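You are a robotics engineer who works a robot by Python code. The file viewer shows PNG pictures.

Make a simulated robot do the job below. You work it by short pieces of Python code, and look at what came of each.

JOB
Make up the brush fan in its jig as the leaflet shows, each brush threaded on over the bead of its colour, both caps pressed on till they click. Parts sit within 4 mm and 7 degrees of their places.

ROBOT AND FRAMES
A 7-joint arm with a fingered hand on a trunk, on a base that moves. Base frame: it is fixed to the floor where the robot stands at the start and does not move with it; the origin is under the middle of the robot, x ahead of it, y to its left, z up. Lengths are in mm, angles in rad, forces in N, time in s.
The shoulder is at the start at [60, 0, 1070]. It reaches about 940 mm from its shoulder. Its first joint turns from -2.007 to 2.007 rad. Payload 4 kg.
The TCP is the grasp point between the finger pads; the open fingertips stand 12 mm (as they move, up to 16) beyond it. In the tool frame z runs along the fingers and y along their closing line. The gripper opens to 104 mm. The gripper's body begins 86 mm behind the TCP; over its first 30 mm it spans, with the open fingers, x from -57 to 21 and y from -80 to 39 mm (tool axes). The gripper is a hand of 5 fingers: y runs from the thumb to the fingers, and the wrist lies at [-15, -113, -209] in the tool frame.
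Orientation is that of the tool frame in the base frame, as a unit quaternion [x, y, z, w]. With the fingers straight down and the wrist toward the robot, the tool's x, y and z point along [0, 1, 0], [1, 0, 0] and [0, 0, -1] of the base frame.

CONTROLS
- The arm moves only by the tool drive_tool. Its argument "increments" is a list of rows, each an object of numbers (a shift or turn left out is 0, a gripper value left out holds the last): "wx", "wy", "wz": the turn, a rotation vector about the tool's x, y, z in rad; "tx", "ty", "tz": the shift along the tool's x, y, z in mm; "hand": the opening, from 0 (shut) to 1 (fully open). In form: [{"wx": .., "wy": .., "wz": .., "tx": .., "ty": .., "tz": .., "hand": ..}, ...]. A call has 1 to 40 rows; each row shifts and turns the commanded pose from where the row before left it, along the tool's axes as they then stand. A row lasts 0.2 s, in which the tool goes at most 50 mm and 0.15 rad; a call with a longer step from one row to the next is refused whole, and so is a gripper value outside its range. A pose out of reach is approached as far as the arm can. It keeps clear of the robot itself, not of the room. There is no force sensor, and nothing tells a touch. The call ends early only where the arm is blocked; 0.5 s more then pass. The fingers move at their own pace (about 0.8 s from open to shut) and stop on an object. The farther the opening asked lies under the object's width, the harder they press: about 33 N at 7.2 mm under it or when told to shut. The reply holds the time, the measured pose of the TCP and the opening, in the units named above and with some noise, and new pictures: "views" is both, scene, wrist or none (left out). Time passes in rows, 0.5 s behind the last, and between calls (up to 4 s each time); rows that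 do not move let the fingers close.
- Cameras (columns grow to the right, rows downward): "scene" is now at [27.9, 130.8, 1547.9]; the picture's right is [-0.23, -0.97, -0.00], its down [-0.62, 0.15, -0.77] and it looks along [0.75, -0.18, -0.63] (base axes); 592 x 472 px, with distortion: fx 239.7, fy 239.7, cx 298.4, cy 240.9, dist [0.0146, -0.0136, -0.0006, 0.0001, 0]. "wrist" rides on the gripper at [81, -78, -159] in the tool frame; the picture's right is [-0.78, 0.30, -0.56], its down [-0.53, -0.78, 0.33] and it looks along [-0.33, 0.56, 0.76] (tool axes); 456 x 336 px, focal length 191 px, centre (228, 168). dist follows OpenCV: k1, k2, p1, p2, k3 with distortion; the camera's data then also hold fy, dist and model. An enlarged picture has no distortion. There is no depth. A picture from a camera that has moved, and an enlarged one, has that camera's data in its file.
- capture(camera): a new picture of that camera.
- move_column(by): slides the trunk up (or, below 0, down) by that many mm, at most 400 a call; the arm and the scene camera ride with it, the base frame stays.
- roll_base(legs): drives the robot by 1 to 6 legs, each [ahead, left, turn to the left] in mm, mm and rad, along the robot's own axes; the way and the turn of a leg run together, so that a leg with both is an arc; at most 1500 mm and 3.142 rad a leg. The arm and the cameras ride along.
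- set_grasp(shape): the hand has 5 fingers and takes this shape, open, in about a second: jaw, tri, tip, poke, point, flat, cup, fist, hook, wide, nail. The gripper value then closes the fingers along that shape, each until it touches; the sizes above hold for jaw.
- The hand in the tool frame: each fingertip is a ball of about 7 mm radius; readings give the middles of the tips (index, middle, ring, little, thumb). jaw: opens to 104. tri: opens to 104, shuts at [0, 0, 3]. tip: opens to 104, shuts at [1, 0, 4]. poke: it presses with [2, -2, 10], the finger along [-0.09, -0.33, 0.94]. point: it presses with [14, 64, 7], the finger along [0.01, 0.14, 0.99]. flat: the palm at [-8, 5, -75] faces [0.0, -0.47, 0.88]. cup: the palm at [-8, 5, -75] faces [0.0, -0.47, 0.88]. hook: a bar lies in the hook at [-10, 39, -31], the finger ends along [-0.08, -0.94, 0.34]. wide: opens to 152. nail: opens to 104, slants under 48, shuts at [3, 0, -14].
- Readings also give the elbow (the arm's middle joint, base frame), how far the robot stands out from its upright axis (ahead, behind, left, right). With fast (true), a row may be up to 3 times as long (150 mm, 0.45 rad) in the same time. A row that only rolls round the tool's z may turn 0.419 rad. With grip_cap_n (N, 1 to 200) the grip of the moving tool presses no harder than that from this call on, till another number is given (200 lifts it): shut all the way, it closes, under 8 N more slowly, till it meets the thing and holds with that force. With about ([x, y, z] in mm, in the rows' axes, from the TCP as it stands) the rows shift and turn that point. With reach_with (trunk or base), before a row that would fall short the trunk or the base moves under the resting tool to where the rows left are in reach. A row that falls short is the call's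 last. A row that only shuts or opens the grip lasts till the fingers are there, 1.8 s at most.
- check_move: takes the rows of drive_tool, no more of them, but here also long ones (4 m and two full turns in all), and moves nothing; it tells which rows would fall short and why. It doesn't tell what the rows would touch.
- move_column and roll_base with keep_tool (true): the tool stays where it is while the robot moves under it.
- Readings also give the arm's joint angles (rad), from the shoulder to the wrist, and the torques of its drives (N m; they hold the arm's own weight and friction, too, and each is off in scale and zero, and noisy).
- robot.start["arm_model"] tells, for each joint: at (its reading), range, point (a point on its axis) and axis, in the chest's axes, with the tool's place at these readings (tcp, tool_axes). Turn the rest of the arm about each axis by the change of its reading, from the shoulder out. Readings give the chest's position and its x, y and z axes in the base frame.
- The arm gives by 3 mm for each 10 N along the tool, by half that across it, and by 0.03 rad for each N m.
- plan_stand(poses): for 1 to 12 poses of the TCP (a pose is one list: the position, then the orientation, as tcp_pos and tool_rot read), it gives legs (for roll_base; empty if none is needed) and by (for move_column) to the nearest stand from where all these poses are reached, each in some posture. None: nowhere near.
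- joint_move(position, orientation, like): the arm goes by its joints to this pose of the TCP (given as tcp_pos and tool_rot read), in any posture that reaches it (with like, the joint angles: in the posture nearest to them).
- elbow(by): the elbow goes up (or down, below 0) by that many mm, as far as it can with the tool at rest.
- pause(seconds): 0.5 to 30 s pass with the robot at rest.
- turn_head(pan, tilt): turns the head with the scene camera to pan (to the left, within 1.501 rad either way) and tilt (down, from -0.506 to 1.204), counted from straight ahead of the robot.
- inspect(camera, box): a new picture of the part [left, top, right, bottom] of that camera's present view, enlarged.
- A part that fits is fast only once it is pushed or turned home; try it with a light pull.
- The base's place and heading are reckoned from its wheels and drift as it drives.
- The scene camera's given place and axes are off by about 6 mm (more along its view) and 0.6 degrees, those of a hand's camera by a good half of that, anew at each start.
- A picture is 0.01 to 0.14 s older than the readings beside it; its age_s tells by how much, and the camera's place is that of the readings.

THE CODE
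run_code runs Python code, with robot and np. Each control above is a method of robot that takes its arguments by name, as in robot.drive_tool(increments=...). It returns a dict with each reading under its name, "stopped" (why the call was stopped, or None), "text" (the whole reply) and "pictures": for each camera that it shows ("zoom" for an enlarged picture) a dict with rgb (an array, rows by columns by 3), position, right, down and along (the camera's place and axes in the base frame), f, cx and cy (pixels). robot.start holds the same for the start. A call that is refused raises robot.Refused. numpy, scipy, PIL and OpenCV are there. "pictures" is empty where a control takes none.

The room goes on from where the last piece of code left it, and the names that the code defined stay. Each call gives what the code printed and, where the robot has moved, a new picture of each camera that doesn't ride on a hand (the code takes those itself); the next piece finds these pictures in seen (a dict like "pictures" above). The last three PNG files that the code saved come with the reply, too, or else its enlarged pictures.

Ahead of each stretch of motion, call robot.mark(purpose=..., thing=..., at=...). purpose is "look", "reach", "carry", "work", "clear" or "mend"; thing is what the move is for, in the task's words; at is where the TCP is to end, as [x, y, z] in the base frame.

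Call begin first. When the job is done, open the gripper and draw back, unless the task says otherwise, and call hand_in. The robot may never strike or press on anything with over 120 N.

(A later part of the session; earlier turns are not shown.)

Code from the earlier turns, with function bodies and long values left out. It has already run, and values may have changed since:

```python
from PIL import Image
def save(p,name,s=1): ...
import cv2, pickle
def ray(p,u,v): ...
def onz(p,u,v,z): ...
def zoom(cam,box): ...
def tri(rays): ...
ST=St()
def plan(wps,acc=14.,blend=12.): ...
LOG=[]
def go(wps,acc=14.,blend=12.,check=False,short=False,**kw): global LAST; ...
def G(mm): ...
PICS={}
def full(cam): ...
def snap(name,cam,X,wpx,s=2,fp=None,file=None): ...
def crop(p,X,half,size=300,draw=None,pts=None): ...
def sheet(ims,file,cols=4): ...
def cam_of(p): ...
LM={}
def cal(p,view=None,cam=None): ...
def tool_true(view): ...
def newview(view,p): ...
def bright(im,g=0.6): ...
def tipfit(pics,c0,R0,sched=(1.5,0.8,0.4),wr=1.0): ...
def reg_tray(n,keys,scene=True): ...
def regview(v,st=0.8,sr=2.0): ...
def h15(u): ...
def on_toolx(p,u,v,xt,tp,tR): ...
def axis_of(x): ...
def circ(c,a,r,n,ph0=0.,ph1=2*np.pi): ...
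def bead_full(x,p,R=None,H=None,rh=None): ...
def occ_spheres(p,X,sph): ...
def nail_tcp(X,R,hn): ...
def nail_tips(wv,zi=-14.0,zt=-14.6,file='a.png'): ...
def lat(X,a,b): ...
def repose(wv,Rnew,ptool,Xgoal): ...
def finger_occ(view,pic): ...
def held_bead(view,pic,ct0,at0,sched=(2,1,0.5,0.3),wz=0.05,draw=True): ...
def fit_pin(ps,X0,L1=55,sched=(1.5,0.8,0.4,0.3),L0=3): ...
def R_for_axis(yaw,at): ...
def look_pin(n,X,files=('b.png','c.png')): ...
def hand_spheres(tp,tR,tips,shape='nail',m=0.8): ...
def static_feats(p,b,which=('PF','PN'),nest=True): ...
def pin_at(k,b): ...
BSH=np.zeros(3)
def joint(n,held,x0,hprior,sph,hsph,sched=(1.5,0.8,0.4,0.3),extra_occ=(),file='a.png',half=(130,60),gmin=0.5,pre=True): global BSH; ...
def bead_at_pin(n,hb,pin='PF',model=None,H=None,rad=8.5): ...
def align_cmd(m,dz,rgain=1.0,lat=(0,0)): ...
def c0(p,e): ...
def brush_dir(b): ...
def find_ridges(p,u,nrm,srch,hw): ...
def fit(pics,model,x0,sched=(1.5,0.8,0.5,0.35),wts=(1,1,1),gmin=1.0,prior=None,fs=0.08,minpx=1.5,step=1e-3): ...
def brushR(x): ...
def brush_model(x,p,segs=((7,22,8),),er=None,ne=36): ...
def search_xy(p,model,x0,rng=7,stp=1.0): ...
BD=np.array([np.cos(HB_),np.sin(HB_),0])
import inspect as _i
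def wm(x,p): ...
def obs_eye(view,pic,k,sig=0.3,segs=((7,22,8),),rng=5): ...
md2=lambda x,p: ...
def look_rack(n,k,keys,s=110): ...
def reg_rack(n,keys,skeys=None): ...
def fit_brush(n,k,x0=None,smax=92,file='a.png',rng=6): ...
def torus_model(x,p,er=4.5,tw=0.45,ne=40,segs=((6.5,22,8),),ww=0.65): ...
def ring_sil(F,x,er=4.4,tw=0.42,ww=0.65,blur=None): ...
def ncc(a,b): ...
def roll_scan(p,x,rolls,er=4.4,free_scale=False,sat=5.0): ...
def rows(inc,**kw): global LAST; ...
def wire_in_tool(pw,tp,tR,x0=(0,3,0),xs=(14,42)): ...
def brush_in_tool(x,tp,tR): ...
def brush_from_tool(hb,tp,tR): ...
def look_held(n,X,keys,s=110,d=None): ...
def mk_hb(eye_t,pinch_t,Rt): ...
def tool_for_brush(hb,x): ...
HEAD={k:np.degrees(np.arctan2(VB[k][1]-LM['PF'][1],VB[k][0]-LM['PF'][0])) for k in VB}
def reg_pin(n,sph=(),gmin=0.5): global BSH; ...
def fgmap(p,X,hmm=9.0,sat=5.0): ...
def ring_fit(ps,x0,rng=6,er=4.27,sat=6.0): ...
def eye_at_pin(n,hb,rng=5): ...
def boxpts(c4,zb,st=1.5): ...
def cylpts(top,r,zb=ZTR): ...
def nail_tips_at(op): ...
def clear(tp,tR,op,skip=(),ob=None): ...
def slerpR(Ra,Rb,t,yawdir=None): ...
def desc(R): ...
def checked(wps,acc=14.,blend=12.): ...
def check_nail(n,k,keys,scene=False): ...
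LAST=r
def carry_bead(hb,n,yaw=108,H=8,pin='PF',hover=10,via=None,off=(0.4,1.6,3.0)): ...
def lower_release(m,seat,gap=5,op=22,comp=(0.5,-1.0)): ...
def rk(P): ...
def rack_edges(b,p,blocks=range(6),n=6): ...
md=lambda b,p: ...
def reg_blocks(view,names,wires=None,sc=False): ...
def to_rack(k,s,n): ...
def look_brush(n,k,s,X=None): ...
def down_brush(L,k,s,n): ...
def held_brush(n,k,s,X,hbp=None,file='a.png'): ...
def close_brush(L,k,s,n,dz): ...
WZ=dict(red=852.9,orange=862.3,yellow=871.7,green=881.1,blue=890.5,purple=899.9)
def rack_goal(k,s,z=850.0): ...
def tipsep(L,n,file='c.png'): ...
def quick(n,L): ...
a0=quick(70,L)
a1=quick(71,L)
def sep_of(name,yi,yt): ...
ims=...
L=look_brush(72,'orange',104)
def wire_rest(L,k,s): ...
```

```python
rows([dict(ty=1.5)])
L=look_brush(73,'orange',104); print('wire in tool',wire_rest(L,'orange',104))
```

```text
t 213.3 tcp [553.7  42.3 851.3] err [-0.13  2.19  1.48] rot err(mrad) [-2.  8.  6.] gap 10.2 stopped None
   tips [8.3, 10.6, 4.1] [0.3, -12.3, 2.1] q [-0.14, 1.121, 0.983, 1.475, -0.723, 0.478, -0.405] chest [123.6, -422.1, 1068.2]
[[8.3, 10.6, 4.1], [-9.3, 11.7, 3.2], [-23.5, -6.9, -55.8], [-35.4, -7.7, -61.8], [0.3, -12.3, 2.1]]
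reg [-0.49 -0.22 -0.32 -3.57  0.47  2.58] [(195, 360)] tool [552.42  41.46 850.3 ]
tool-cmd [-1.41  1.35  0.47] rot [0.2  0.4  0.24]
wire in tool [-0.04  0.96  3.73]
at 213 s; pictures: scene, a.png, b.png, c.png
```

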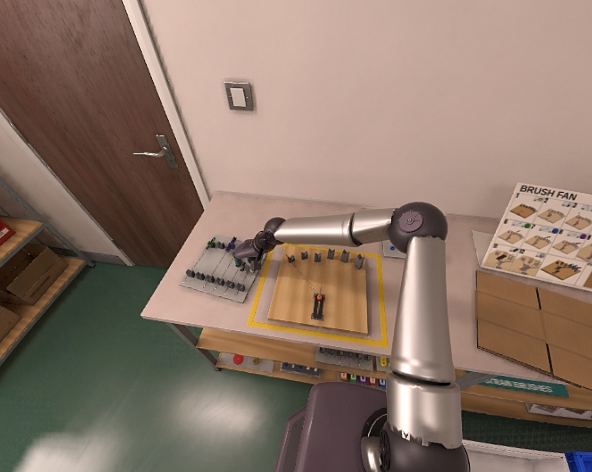

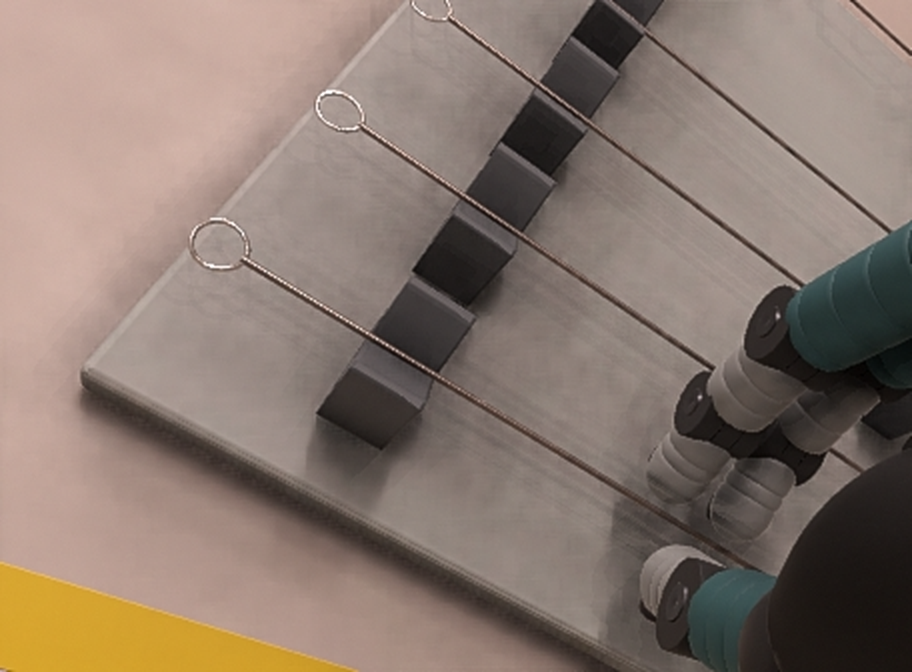

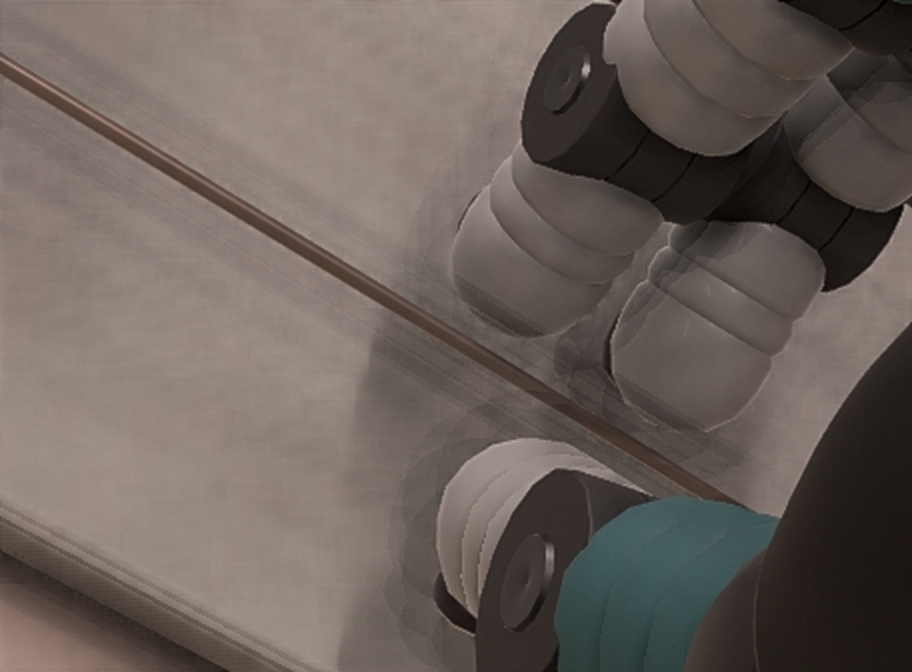

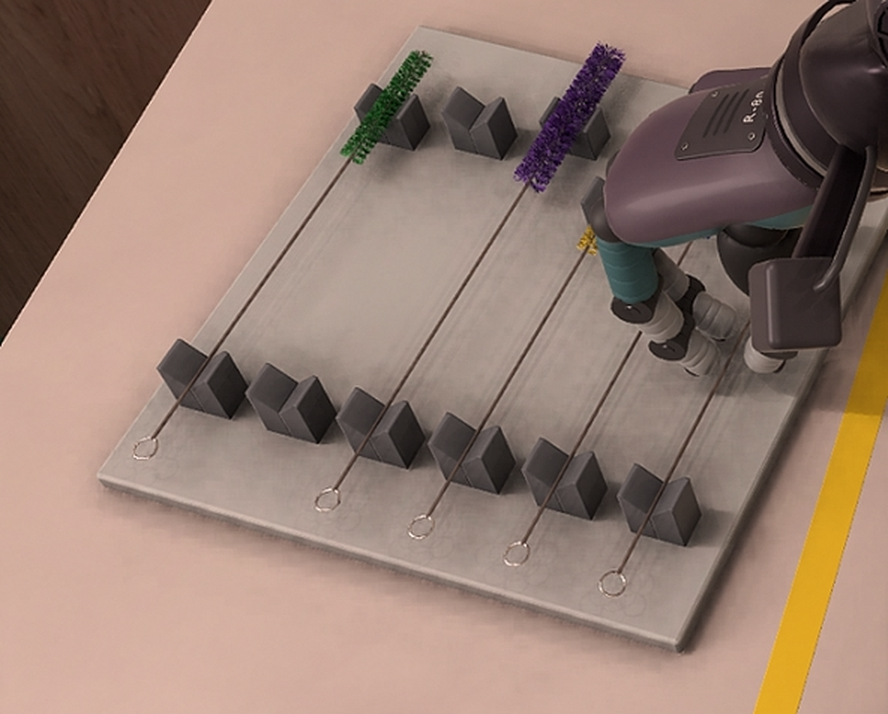

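```python
def pinch_state(name,file=None):
    """wire against thumb, from one hand-camera picture"""
    a=zoom('wrist',[188,176,240,214]); a['cam']='wrist'; a['read']={k:v for k,v in LAST.items() if k not in('pictures','text')}; PICS[name]=a
    return pinch_of(name,file)
def pinch_of(name,file=None):
    a=PICS[name]; newview('tmp',a); tp,tR=tool_true('tmp'); pw=cal(a,'tmp')
    c=tp+tR@np.array([-0.3,-5.8,3]); pw['_ax']=tR@np.array([0.5,0.6,0.6]); pw['_th']=0.2
    x,inf,md=tipfit([pw],c,7.82,wr=3); o=tR.T@(pw['position']-tp); d=tR.T@(x[:3]-tp)-o; th=o+d*(3-o[2])/d[2]
    w,inf2=wire_in_tool(pw,tp,tR,x0=(0.7,3,0),xs=(17,34)); y17=w[0]+w[2]*17
    print(name,'thumb',th[:2],'wire y at 0 and 25',round(w[0],2),round(w[0]+25*w[2],2),'slope',round(w[2],3),inf2['per'],'wire - thumb',round(w[0]-th[1],2))
    im=bright(crop(pw,tp+tR@[10,0,3],22*pw['f']/190,500,draw=md(x,pw)[0]))
    if file: sheet([im],file,1)
    return im
ims=[pinch_of(n) for n in ('w49_g','w51_p','w70_z')]
rows([dict(hand=G(0.6))],grip_cap_n=3)
ims.append(pinch_state('w74_z')); sheet(ims,'a.png',2)
```

```text
w49_g thumb [-0.37 -5.94] wire y at 0 and 25 1.0 1.35 slope 0.014 [(16, 16)] wire - thumb 6.94
w51_p thumb [-0.04 -6.13] wire y at 0 and 25 0.79 1.29 slope 0.02 [(16, 16)] wire - thumb 6.91
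w70_z thumb [-0.43 -5.37] wire y at 0 and 25 0.06 -0.06 slope -0.005 [(16, 16)] wire - thumb 5.43
t 214.6 tcp [553.8  42.4 851.4] err [-0.03  2.29  1.58] rot err(mrad) [-2.  6.  6.] gap 0.0 stopped None
   tips [8.4, 4.6, 4.2] [-0.4, -7.8, 2.4] q [-0.141, 1.121, 0.983, 1.475, -0.723, 0.478, -0.405] chest [123.6, -422.1, 1068.2]
[[8.4, 4.6, 4.2], [-7.7, 6.2, 4.1], [-25.6, -5.5, -59.8], [-35.9, -7.5, -66.0], [-0.4, -7.8, 2.4]]
w74_z thumb [ 0.02 -7.57] wire y at 0 and 25 -0.49 -0.61 slope -0.005 [(16, 16)] wire - thumb 7.09
at 215 s; pictures: scene, a.png
```

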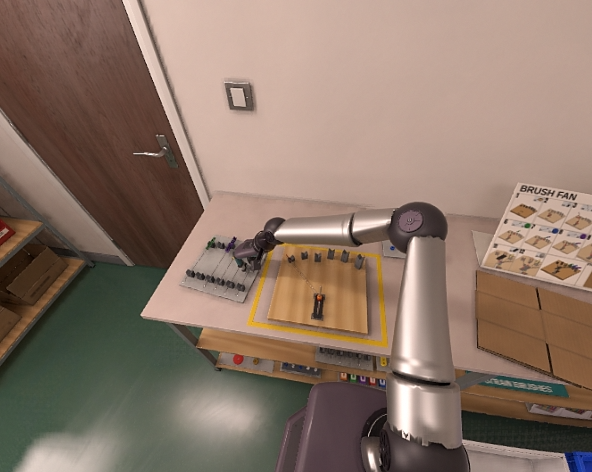

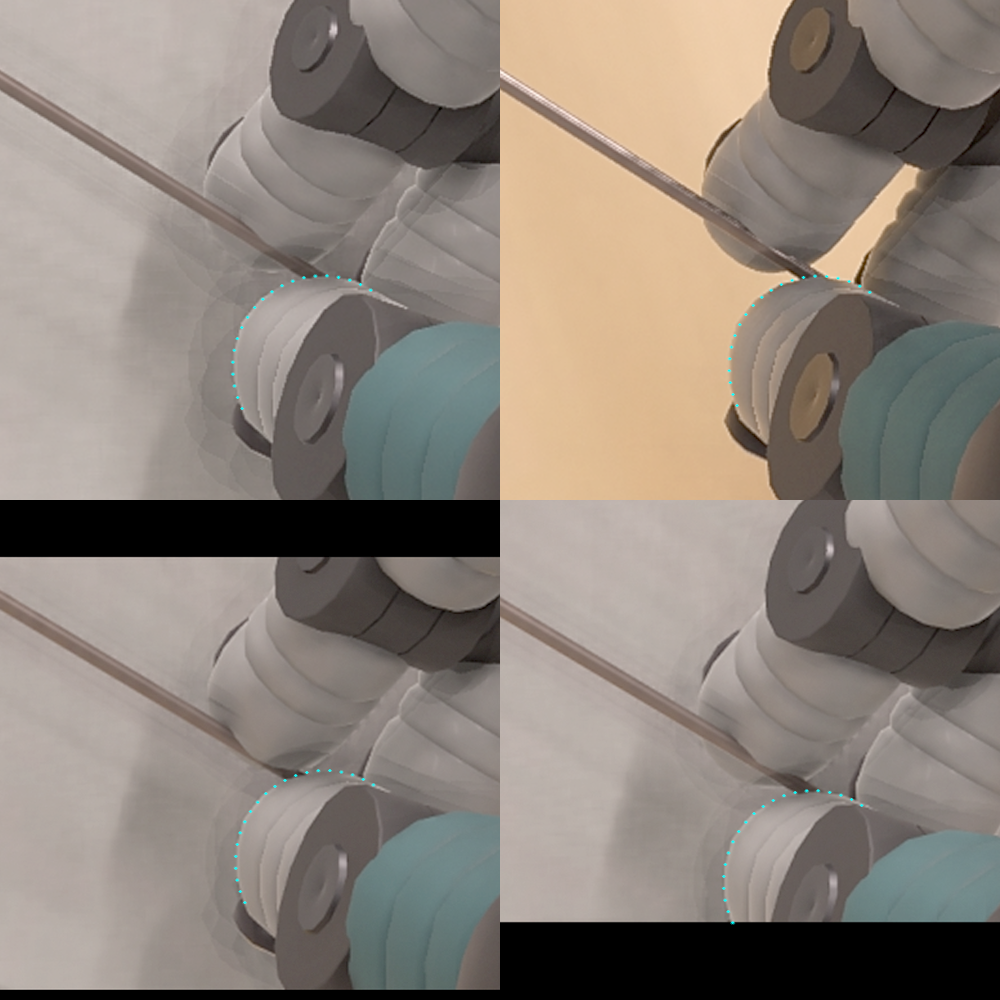

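```python
robot.mark(purpose='carry',thing='orange brush',at=[598,-161,866])
go(dict(p=ST.p+[0,0,12],v=5)); im=pinch_state('w75_z')
L=look_brush(75,'orange',104,LM['eye_orange']+[0,-1,14]); hbO,x=held_brush(75,'orange',104,LM['eye_orange']+[0,-1,14]); sheet([im],'b.png',1)
```

```text
t 215.6 tcp [551.5  42.8 863.5] err [-2.33  2.69  1.68] rot err(mrad) [-2.  8.  6.] gap 0.0 stopped None
   tips [8.4, 4.6, 4.2] [-0.4, -7.8, 2.4] q [-0.136, 1.101, 0.997, 1.473, -0.71, 0.497, -0.405] chest [123.6, -422.2, 1068.2]
w75_z thumb [-0.43 -7.41] wire y at 0 and 25 -0.67 -0.98 slope -0.012 [(16, 16)] wire - thumb 6.74
reg [ 0.73 -0.44  0.72 -1.25 -0.89  0.57] [(198, 360)] tool [552.29  42.15 862.41]
tool-cmd [-1.54  2.03  0.58] rot [0.17 0.27 0.19]
scene reg [ 0.03 -0.24 -0.2  -0.67 -0.2   1.26] [(344, 360)]
ring [448.29  39.95 866.  ] roll 45.2 ncc [np.float64(0.86), np.float64(0.92)] rays [0.1, 0.1]
wire y at z=3, slope [-0.61  3.   -0.01] [(16, 16)]
eye in tool [103.92  -4.93  -3.1 ]
at 216 s; pictures: scene, c.png, a.png, b.png
```

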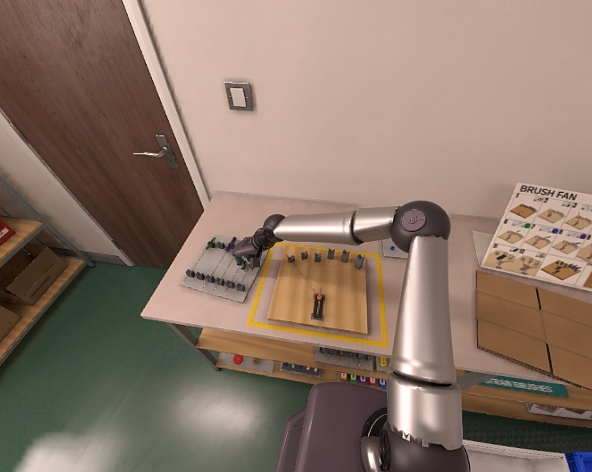

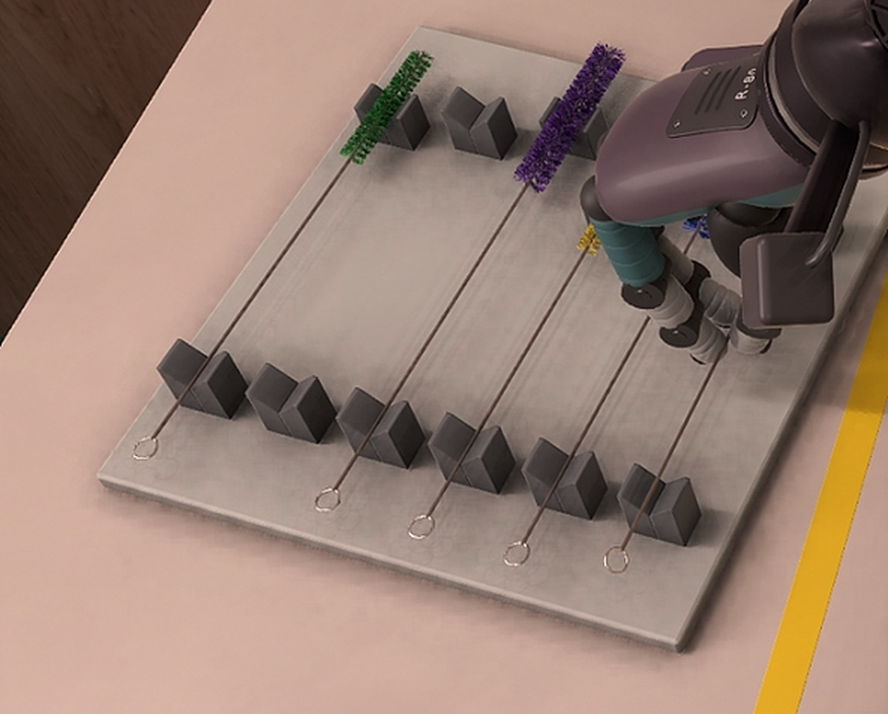

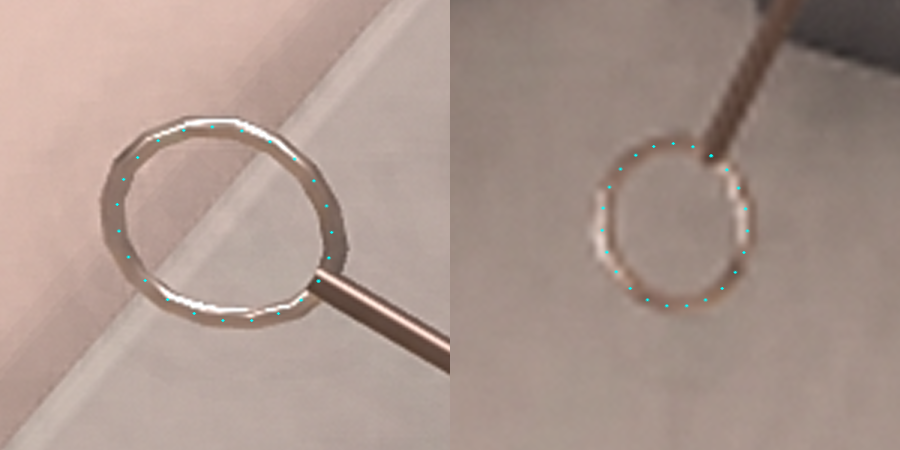

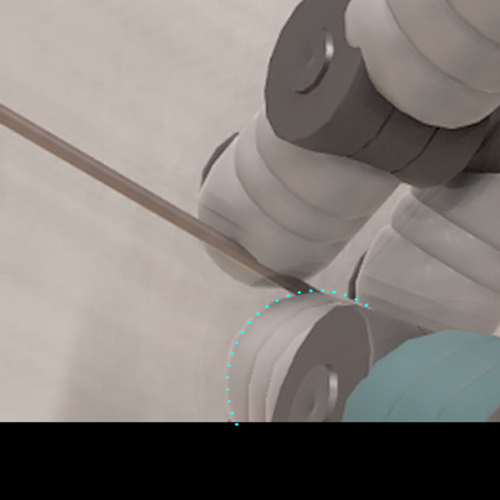

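```python
fs=reg_blocks('s75',['s75_r'],sc=True); pw=L['fix'](cal(PICS['w75_e'],'w75')); pe=fs(cal(PICS['s75_e'],'s75'))
xx=brush_from_tool(hbO,L['tp'],L['tR']); print(xx[:3],np.degrees(xx[3:]))
rolls=np.arange(0,76,7.5)
for p in (pw,pe):
    o,F=roll_scan(p,xx,rolls,free_scale=True); print(o[:,1].round(3).tolist(),o[:,2].round(2).tolist())
print(rolls)
print([(j['range']) for j in robot.start['arm_model']['joints']] if 'joints' in robot.start['arm_model'] else robot.start['arm_model'])
```

```text
scene reg [ 0.03 -0.24 -0.2  -0.67 -0.2   1.26] [(344, 360)]
[448.29  39.95 866.  ] [ 1.72 -5.31 45.39]
[0.856, 0.846, 0.83, 0.821, 0.823, 0.837, 0.856, 0.866, 0.836, 0.748, 0.608] [4.41, 4.29, 4.21, 4.17, 4.18, 4.22, 4.31, 4.43, 4.58, 4.77, 5.0]
[0.673, 0.718, 0.769, 0.819, 0.865, 0.902, 0.92, 0.906, 0.842, 0.73, 0.598] [4.06, 4.11, 4.15, 4.16, 4.18, 4.22, 4.3, 4.42, 4.59, 4.84, 4.99]
[ 0.   7.5 15.  22.5 30.  37.5 45.  52.5 60.  67.5 75. ]
{'at': [1.52856, 0.42202, 0.15481, 1.2514, 0.58207, 1.37846, -1.4776], 'range': [[-1.95477, 1.95477], [-0.31416, 2.70526], [-2.56563, 2.56563], [0.03491, 2.6529], [-2.86234, 2.86234], [-2.00713, 2.00713], [-3.00197, 3.00197]], 'point': [[59.8, 0.8, -99.9], [59.7, 0.9, 0.1], [61.5, -42.0, 96.0], [65.7, -142.1, 319.5], [86.7, -251.5, 308.7], [131.4, -484.2, 285.6], [173.5, -484.2, 229.7]], 'axis': [[0.0003, -0.0009, -1.0], [0.9991, 0.0422, 0.0002], [0.017, -0.4085, 0.9126], [0.9812, 0.1822, 0.0633], [0.1878, -0.9774, -0.097], [0.7954, 0.0934, 0.5989], [0.6015, -0.0007, -0.7988]], 'slides': [False, False, False, False, False, False, False], 'tcp': [244.8, -469.3, 76.3], 'tool_axes': [[0.0001, 1.0, -0.0008], [1.0, -0.0001, -0.0003], [-0.0003, -0.0008, -1.0]]}
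at 216 s; pictures: none, as the robot has not moved
```

```python
xx[5]=np.radians(47); hbO=mk_hb(hbO[0],[0,-0.9,2.5],L['tR'].T@brushR(xx))
def carry_brush(k,hb,n,res_roll=0.,hover=10,off=(0.9,1.5,3.0)):
    P=pin_at('PF',BSH); pt,Rt=tool_for_brush(hb,np.r_[P+[0,0,hover],np.radians(HEAD[k]),0,np.radians(res_roll)]); print('tool at jig',pt,desc(Rt))
    R0=ST.R.copy(); p0=ST.p.copy(); pt=pt-off
    wps=[dict(p=p0+[0,-3,35],v=18),dict(p=np.r_[(p0*0.75+pt*0.25)[:2],948],R=slerpR(R0,Rt,0.3),v=32),dict(p=pt+[0,22,14],R=Rt,v=32),dict(p=pt,R=Rt,v=15)]
    if not checked(wps+[dict(p=np.r_[pt[:2],WZ[k]+3])],acc=8): return
    go(wps,acc=8); look_pin(n,P+[0,0,6]); return True
if carry_brush('orange',hbO,76,17):
    m=eye_at_pin(76,hbO); pinch_state('w76_z')
```

```text
tool at jig [ 597.68 -159.86  932.55] (117.8257827920342, array([-5.  , 29.53, -2.47]))
17 rows: every row is in reach
t 231.8 tcp [ 596.2 -157.8  929.3] err [-0.58  3.56 -0.25] rot err(mrad) [ 5. 14.  6.] gap 0.0 stopped None
   tips [8.3, 3.3, 3.6] [0.1, -6.1, 2.8] q [0.14, 0.923, 1.14, 1.548, -0.784, 1.119, -0.983] chest [124.9, -423.1, 1070.1]
reg [-0.39  0.22 -1.27  0.59  0.55  1.12  0.28 -0.12 -0.61  0.35 -0.19 -0.04] [(73, 152), (70, 152), (145, 152), (139, 152)] tool-cmd [0.11 1.89 0.77]
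ring [ 510.13 -213.21  916.38] roll 26.0 ncc [np.float64(0.27), np.float64(0.1)] rays [3.4, 3.4]
eye - pin tip [ 0.97  1.87 -4.45] eye in tool [102.66   1.37   8.24] expected [103.92  -4.93  -3.1 ]
w76_z thumb [-0.94 -5.41] wire y at 0 and 25 0.7 0.7 slope 0.0 [(0, 16)] wire - thumb 6.11
at 232 s; pictures: scene, b.png, c.png, a.png
```

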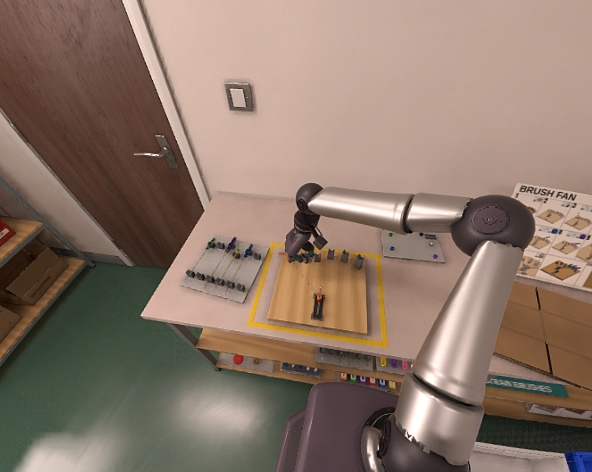

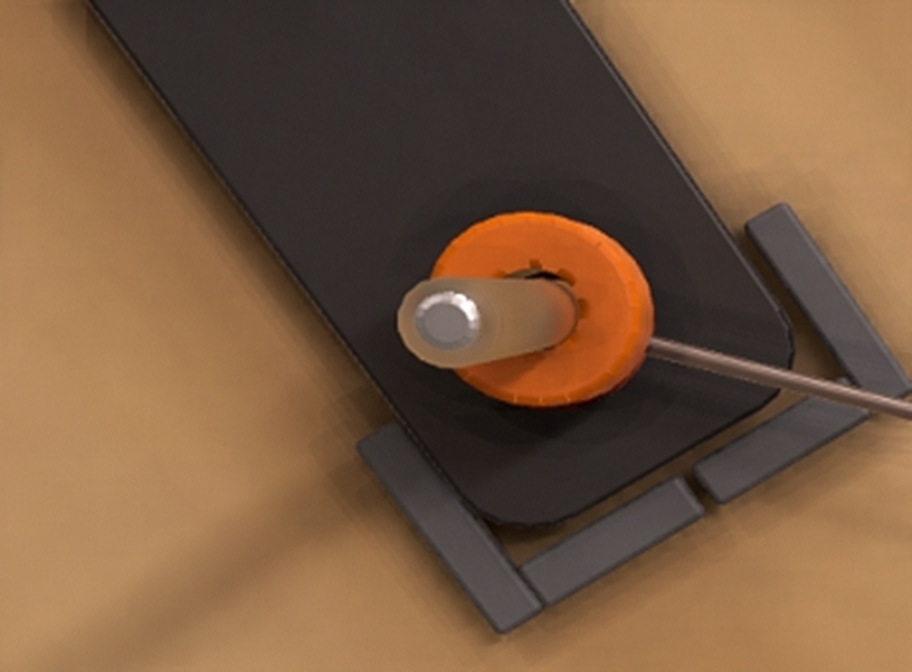

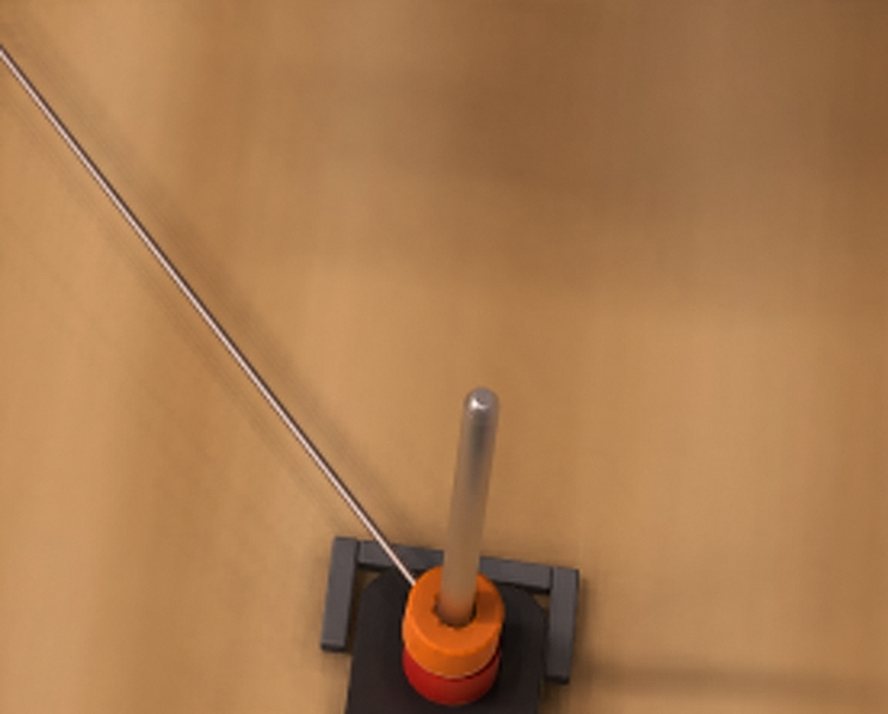

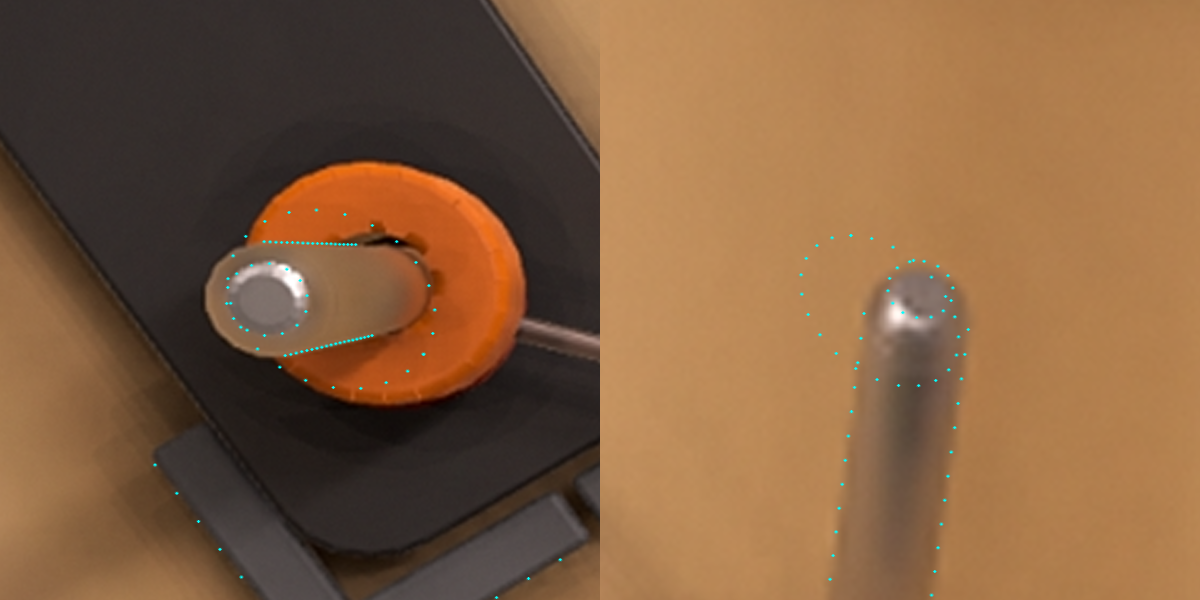

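```python
snap('s77_a','scene',[560,0,850],170,file='a.png',s=2)
save(full('wrist'),'b.png',2)
snap('s77_b','scene',[600,-30,845],70,file='c.png',s=2)
```

```text
at 232 s; pictures: a.png, b.png, c.png
```

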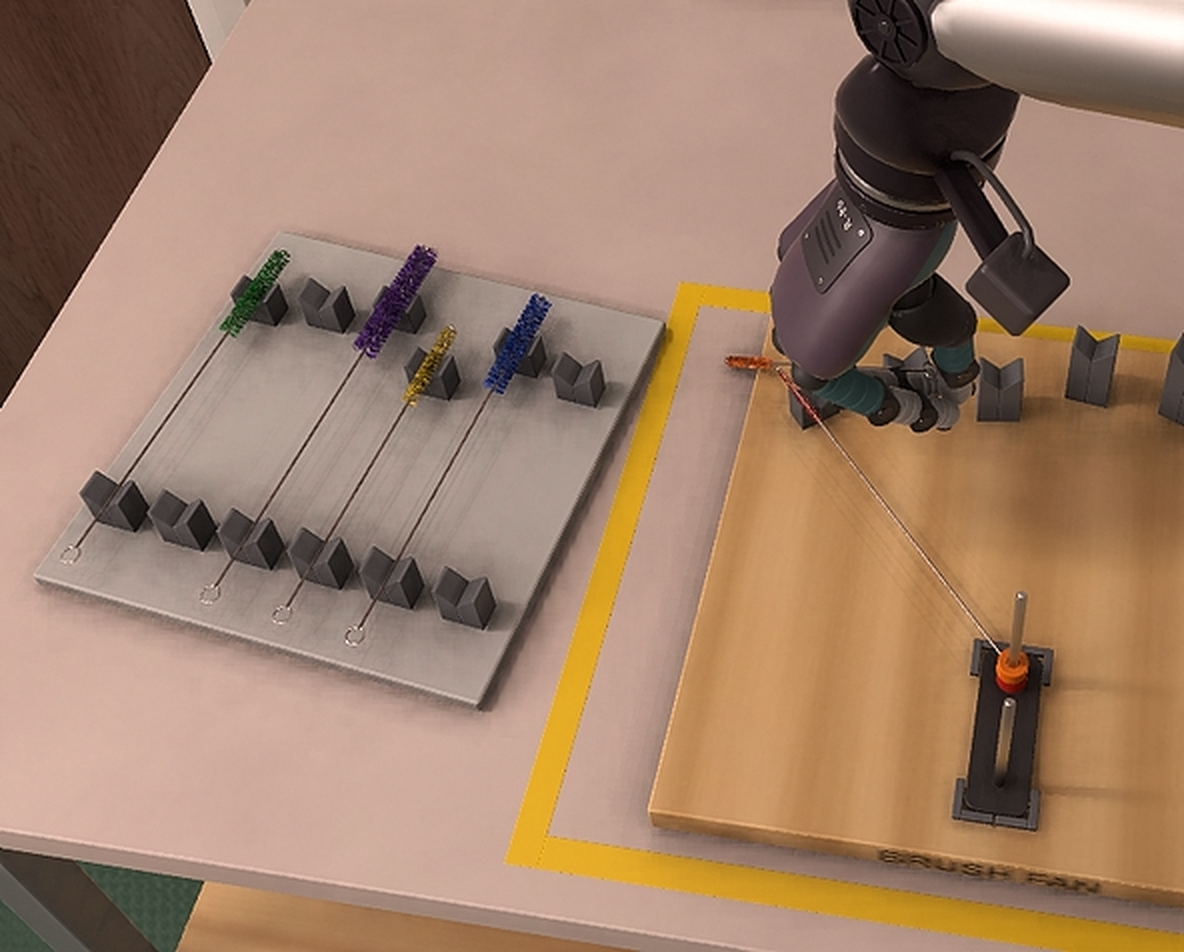

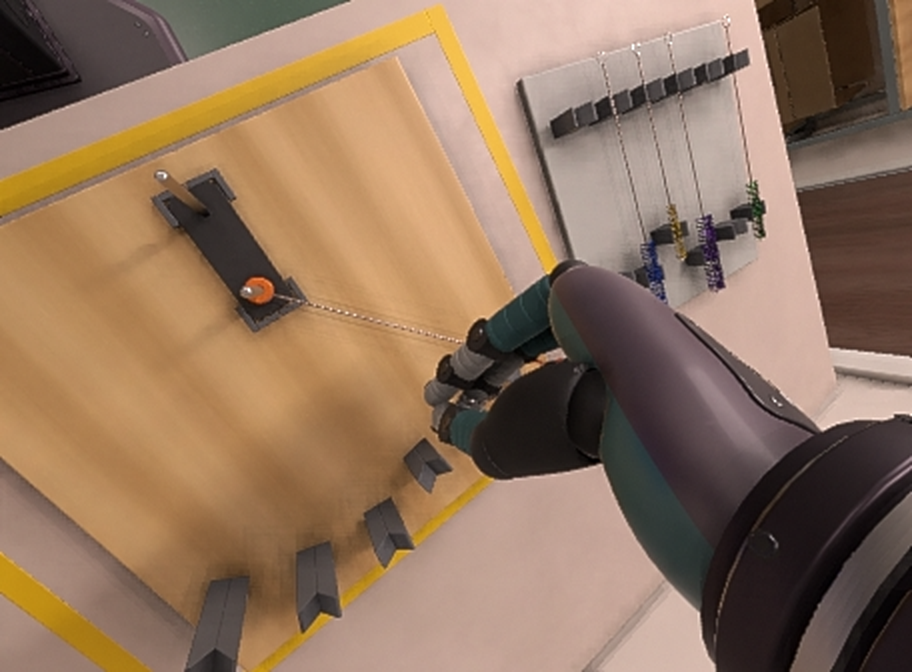

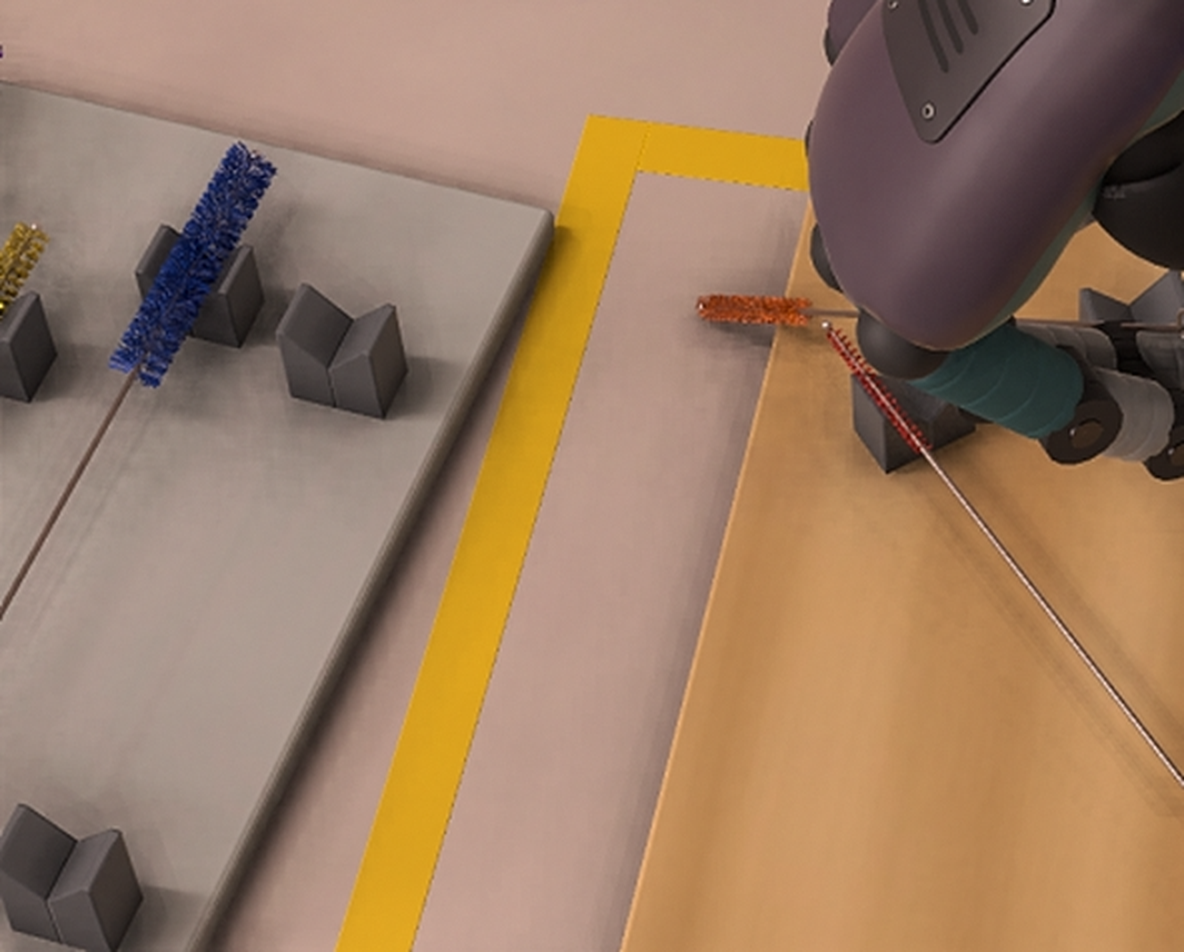

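```python
a=zoom('wrist',[200,150,310,232]); a['cam']='wrist'; PICS['w77_a']=a; Image.fromarray(bright(a['rgb'])).resize((1140,840),Image.LANCZOS).save('a.png')
b=snap('s77_c','scene',[640,-115,860],60); Image.fromarray(bright(b['rgb'],0.8)).resize((1184,944),Image.LANCZOS).save('b.png')
print([l[3]['clock'] for l in LOG[-4:]])
```

```text
[214.6, 215.6, 224.1, 231.8]
at 232 s; pictures: a.png, b.png
```

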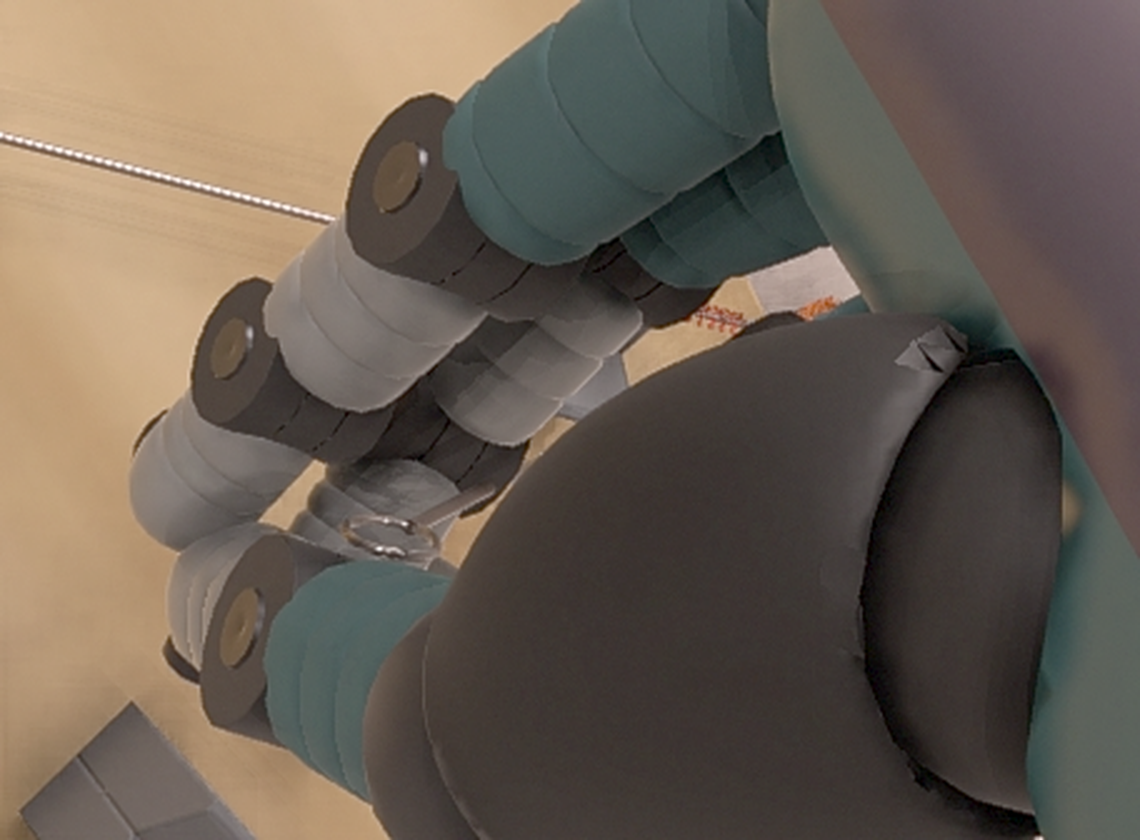

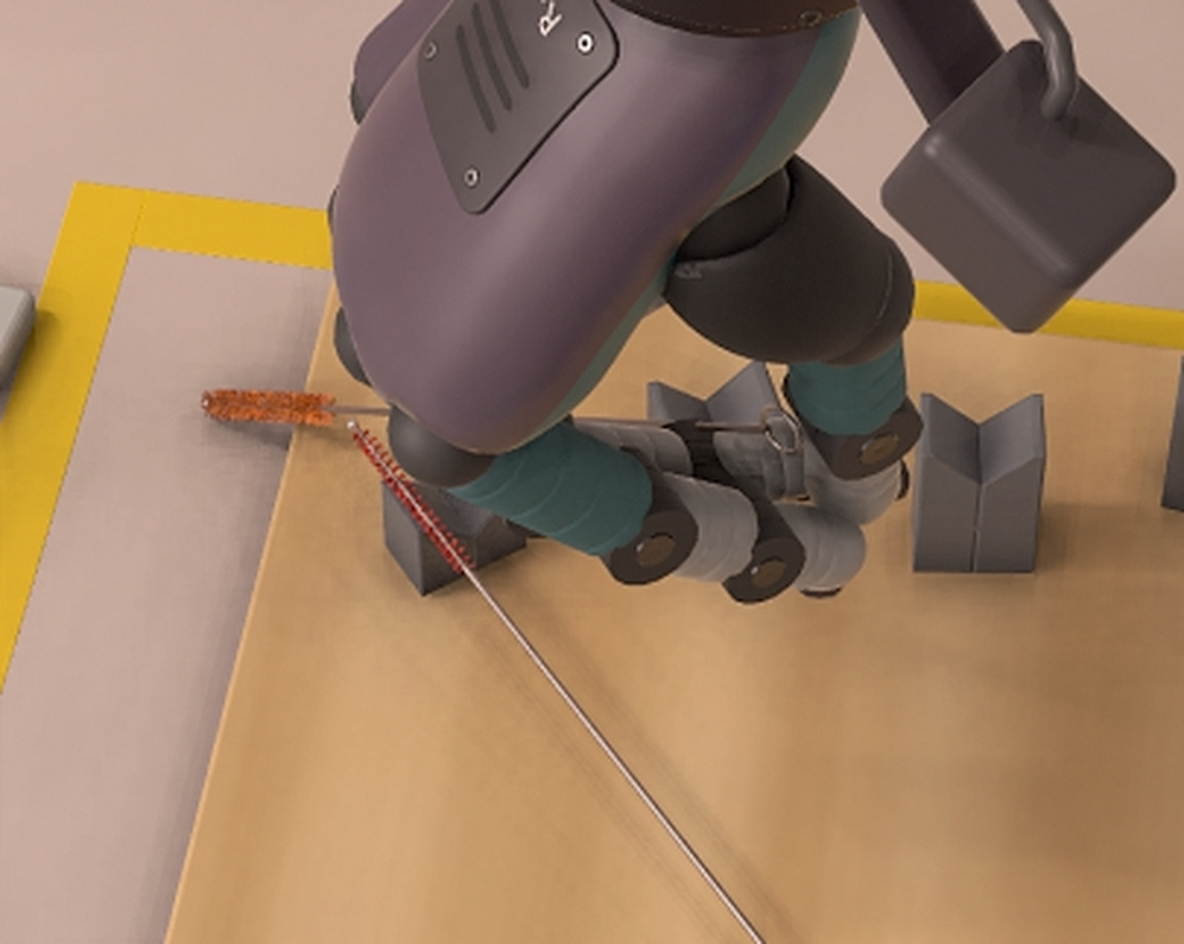

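```python
ps,tp,tR,fix=reg_pin(76)
pw=fix(cal(PICS['w77_a'],'w76')); pc_=fix(cal(PICS['s77_c'],'s76')); pb=fix(cal(PICS['s77_b'],'s76')); pa=fix(cal(PICS['s77_a'],'s76'))
sw=456/1140; E,e=tri([ray(pw,392*sw,536*sw),ray(pc_,783/2,432/2)]); print('eye',E,e,'tool',tR.T@(E-tp))
o,d=ray(pb,702/2,306/2); t=np.roots([1,2*d@(o-E),(o-E)@(o-E)-196**2]); print('tip candidates',[o+d*k for k in t])
print('wire at the middle finger',[tR.T@(onz(pw,490*sw,490*sw,z)-tp) for z in (925,930)])
for nm,uv,z in (('jig near left top',(650,812),839.9),('jig far left top',(772,316),839.9),('rack near right',(478,700),829.3),('rack far right',(665,316),829.3)):
    print(nm,onz(pa,uv[0]/2,uv[1]/2,z))
print('jig edge pts',[onz(pb,u/2,v/2,839.9) for u,v in ((620,950),(770,350),(805,215))],'tape',[onz(pb,u/2,v/2,z) for u,v,z in ((590,117,819.3),)])
print('red tip',onz(pb,826/2,326/2,852.9))
sp,sR,sh_=ST.p.copy(),ST.R.copy(),ST.hand
ST.p,ST.R=LOG[-3][0].copy(),LOG[-3][1].copy(); pt,Rt=sp,sR; p0=ST.p.copy(); R0=ST.R.copy()
wps=[dict(p=p0+[0,-3,35],v=18),dict(p=np.r_[(p0*0.75+pt*0.25)[:2],948],R=slerpR(R0,Rt,0.3),v=32),dict(p=pt+[0,22,14],R=Rt,v=32),dict(p=pt,R=Rt,v=15)]
rws,_=plan(wps,8,12); print(len(rws),[round(np.linalg.norm([r['tx'],r['ty'],r['tz']]),1) for r in rws])
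ST.p,ST.R=sp,sR
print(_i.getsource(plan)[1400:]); print(LOG[-2][3]['stopped'],LOG[-2][0],LOG[-2][3]['fingertips'])
```

```text
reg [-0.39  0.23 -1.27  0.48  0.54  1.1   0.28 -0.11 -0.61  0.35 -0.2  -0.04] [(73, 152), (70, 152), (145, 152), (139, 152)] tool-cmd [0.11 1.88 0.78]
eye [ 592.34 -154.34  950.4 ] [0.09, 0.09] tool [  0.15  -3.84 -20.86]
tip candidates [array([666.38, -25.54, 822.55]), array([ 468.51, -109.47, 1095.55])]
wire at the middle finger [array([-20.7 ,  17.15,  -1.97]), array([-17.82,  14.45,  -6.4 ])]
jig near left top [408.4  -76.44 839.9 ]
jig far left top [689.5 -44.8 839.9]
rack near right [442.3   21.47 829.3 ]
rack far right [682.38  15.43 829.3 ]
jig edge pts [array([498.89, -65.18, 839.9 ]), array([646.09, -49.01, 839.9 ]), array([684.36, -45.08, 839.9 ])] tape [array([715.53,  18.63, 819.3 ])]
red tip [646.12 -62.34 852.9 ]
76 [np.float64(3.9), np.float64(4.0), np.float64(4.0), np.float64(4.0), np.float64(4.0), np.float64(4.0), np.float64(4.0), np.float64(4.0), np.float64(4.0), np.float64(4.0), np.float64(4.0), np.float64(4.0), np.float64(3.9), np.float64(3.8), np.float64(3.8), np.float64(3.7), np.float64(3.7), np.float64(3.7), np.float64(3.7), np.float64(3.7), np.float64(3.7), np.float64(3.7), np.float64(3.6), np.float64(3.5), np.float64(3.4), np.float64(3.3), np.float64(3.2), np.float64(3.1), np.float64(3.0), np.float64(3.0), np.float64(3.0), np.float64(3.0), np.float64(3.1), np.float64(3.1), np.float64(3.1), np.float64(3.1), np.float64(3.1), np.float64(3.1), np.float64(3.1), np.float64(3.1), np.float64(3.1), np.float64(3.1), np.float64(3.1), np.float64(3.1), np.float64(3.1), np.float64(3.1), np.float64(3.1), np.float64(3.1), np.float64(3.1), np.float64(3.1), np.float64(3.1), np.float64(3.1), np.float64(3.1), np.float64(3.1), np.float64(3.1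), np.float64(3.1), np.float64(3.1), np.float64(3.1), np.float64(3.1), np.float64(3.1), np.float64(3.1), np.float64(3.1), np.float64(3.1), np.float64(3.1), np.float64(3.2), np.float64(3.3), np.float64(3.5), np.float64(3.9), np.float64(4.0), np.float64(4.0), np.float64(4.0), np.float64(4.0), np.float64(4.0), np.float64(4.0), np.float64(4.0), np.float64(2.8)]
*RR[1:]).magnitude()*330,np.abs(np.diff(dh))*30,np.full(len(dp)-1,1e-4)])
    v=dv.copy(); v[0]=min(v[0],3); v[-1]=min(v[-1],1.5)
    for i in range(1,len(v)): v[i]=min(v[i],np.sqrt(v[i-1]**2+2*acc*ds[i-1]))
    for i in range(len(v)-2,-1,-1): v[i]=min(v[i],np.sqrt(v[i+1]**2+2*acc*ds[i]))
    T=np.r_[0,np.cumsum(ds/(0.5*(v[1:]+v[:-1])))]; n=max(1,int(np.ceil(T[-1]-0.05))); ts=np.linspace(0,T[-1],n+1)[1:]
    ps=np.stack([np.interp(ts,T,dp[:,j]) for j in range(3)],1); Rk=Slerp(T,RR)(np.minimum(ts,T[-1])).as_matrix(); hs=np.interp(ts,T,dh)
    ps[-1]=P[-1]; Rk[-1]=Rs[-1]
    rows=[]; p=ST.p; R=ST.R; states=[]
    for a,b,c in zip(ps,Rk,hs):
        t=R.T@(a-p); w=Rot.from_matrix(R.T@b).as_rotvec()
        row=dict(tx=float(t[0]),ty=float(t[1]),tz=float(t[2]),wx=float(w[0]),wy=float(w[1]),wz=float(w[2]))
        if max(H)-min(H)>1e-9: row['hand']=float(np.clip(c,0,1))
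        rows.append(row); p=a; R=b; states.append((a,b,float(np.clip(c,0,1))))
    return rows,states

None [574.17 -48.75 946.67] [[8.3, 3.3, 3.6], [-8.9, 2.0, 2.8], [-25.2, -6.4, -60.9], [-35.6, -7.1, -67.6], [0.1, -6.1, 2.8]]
at 232 s; pictures: none, as the robot has not moved
```

```python
src=_i.getsource(plan).replace("dv.append(np.full(len(t),V[i]))","dv.append(np.full(len(t),float(V[i])))"); assert 'float(V[i])' in src
exec(src)
Hh_=np.array([666.38,-25.54,822.55]); dW=(Hh_-E)/196
for s in (0,10,20,25,30,35,40,50,60,80): print(s,(E+dW*s).round(1),(tR.T@(E+dW*s-tp)).round(1))
print(LAST['fingertips'],desc(ST.R))
# the index's joints, from the axle caps seen in both cameras
for nm,a,b in (('DIP',(232,349),(777,572)),('PIP',(398,176),(655,548)),('thumb IP',(240,628),(880,445))):
    X,e=tri([ray(pw,a[0]*sw,a[1]*sw),ray(pc_,b[0]/2,b[1]/2)]); print(nm,tR.T@(X-tp),e)
b=snap('s77_d','scene',E+dW*30,34); q=fix(cal(b,'s76')); im=bright(crop(q,E+dW*30,230,1000,draw=E+np.outer(np.arange(0,90,10),dW)),0.7); sheet([im],'a.png',1)
```

```text
0 [ 592.3 -154.3  950.4] [  0.1  -3.8 -20.9]
10 [ 596.1 -147.8  943.9] [ -6.    2.8 -16.6]
20 [ 599.9 -141.2  937.4] [-12.2   9.5 -12.4]
25 [ 601.8 -137.9  934.1] [-15.3  12.8 -10.3]
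30 [ 603.7 -134.6  930.8] [-18.4  16.1  -8.2]
35 [ 605.6 -131.3  927.6] [-21.5  19.4  -6.1]
40 [ 607.5 -128.1  924.3] [-24.5  22.7  -4. ]
50 [ 611.2 -121.5  917.8] [-30.7  29.4   0.2]
60 [ 615.  -114.9  911.3] [-36.9  36.    4.4]
80 [ 622.6 -101.8  898.2] [-49.2  49.3  12.8]
[[8.3, 3.3, 3.6], [-8.9, 2.0, 2.8], [-25.2, -6.4, -60.9], [-35.6, -7.1, -67.6], [0.1, -6.1, 2.8]] (117.8257827920342, array([-5.  , 29.53, -2.47]))
DIP [ 18.36   6.71 -14.6 ] [0.47, 0.47]
PIP [ 18.54  17.24 -36.33] [0.29, 0.29]
thumb IP [ 10.72 -18.   -20.38] [0.18, 0.18]
at 232 s; pictures: a.png
```

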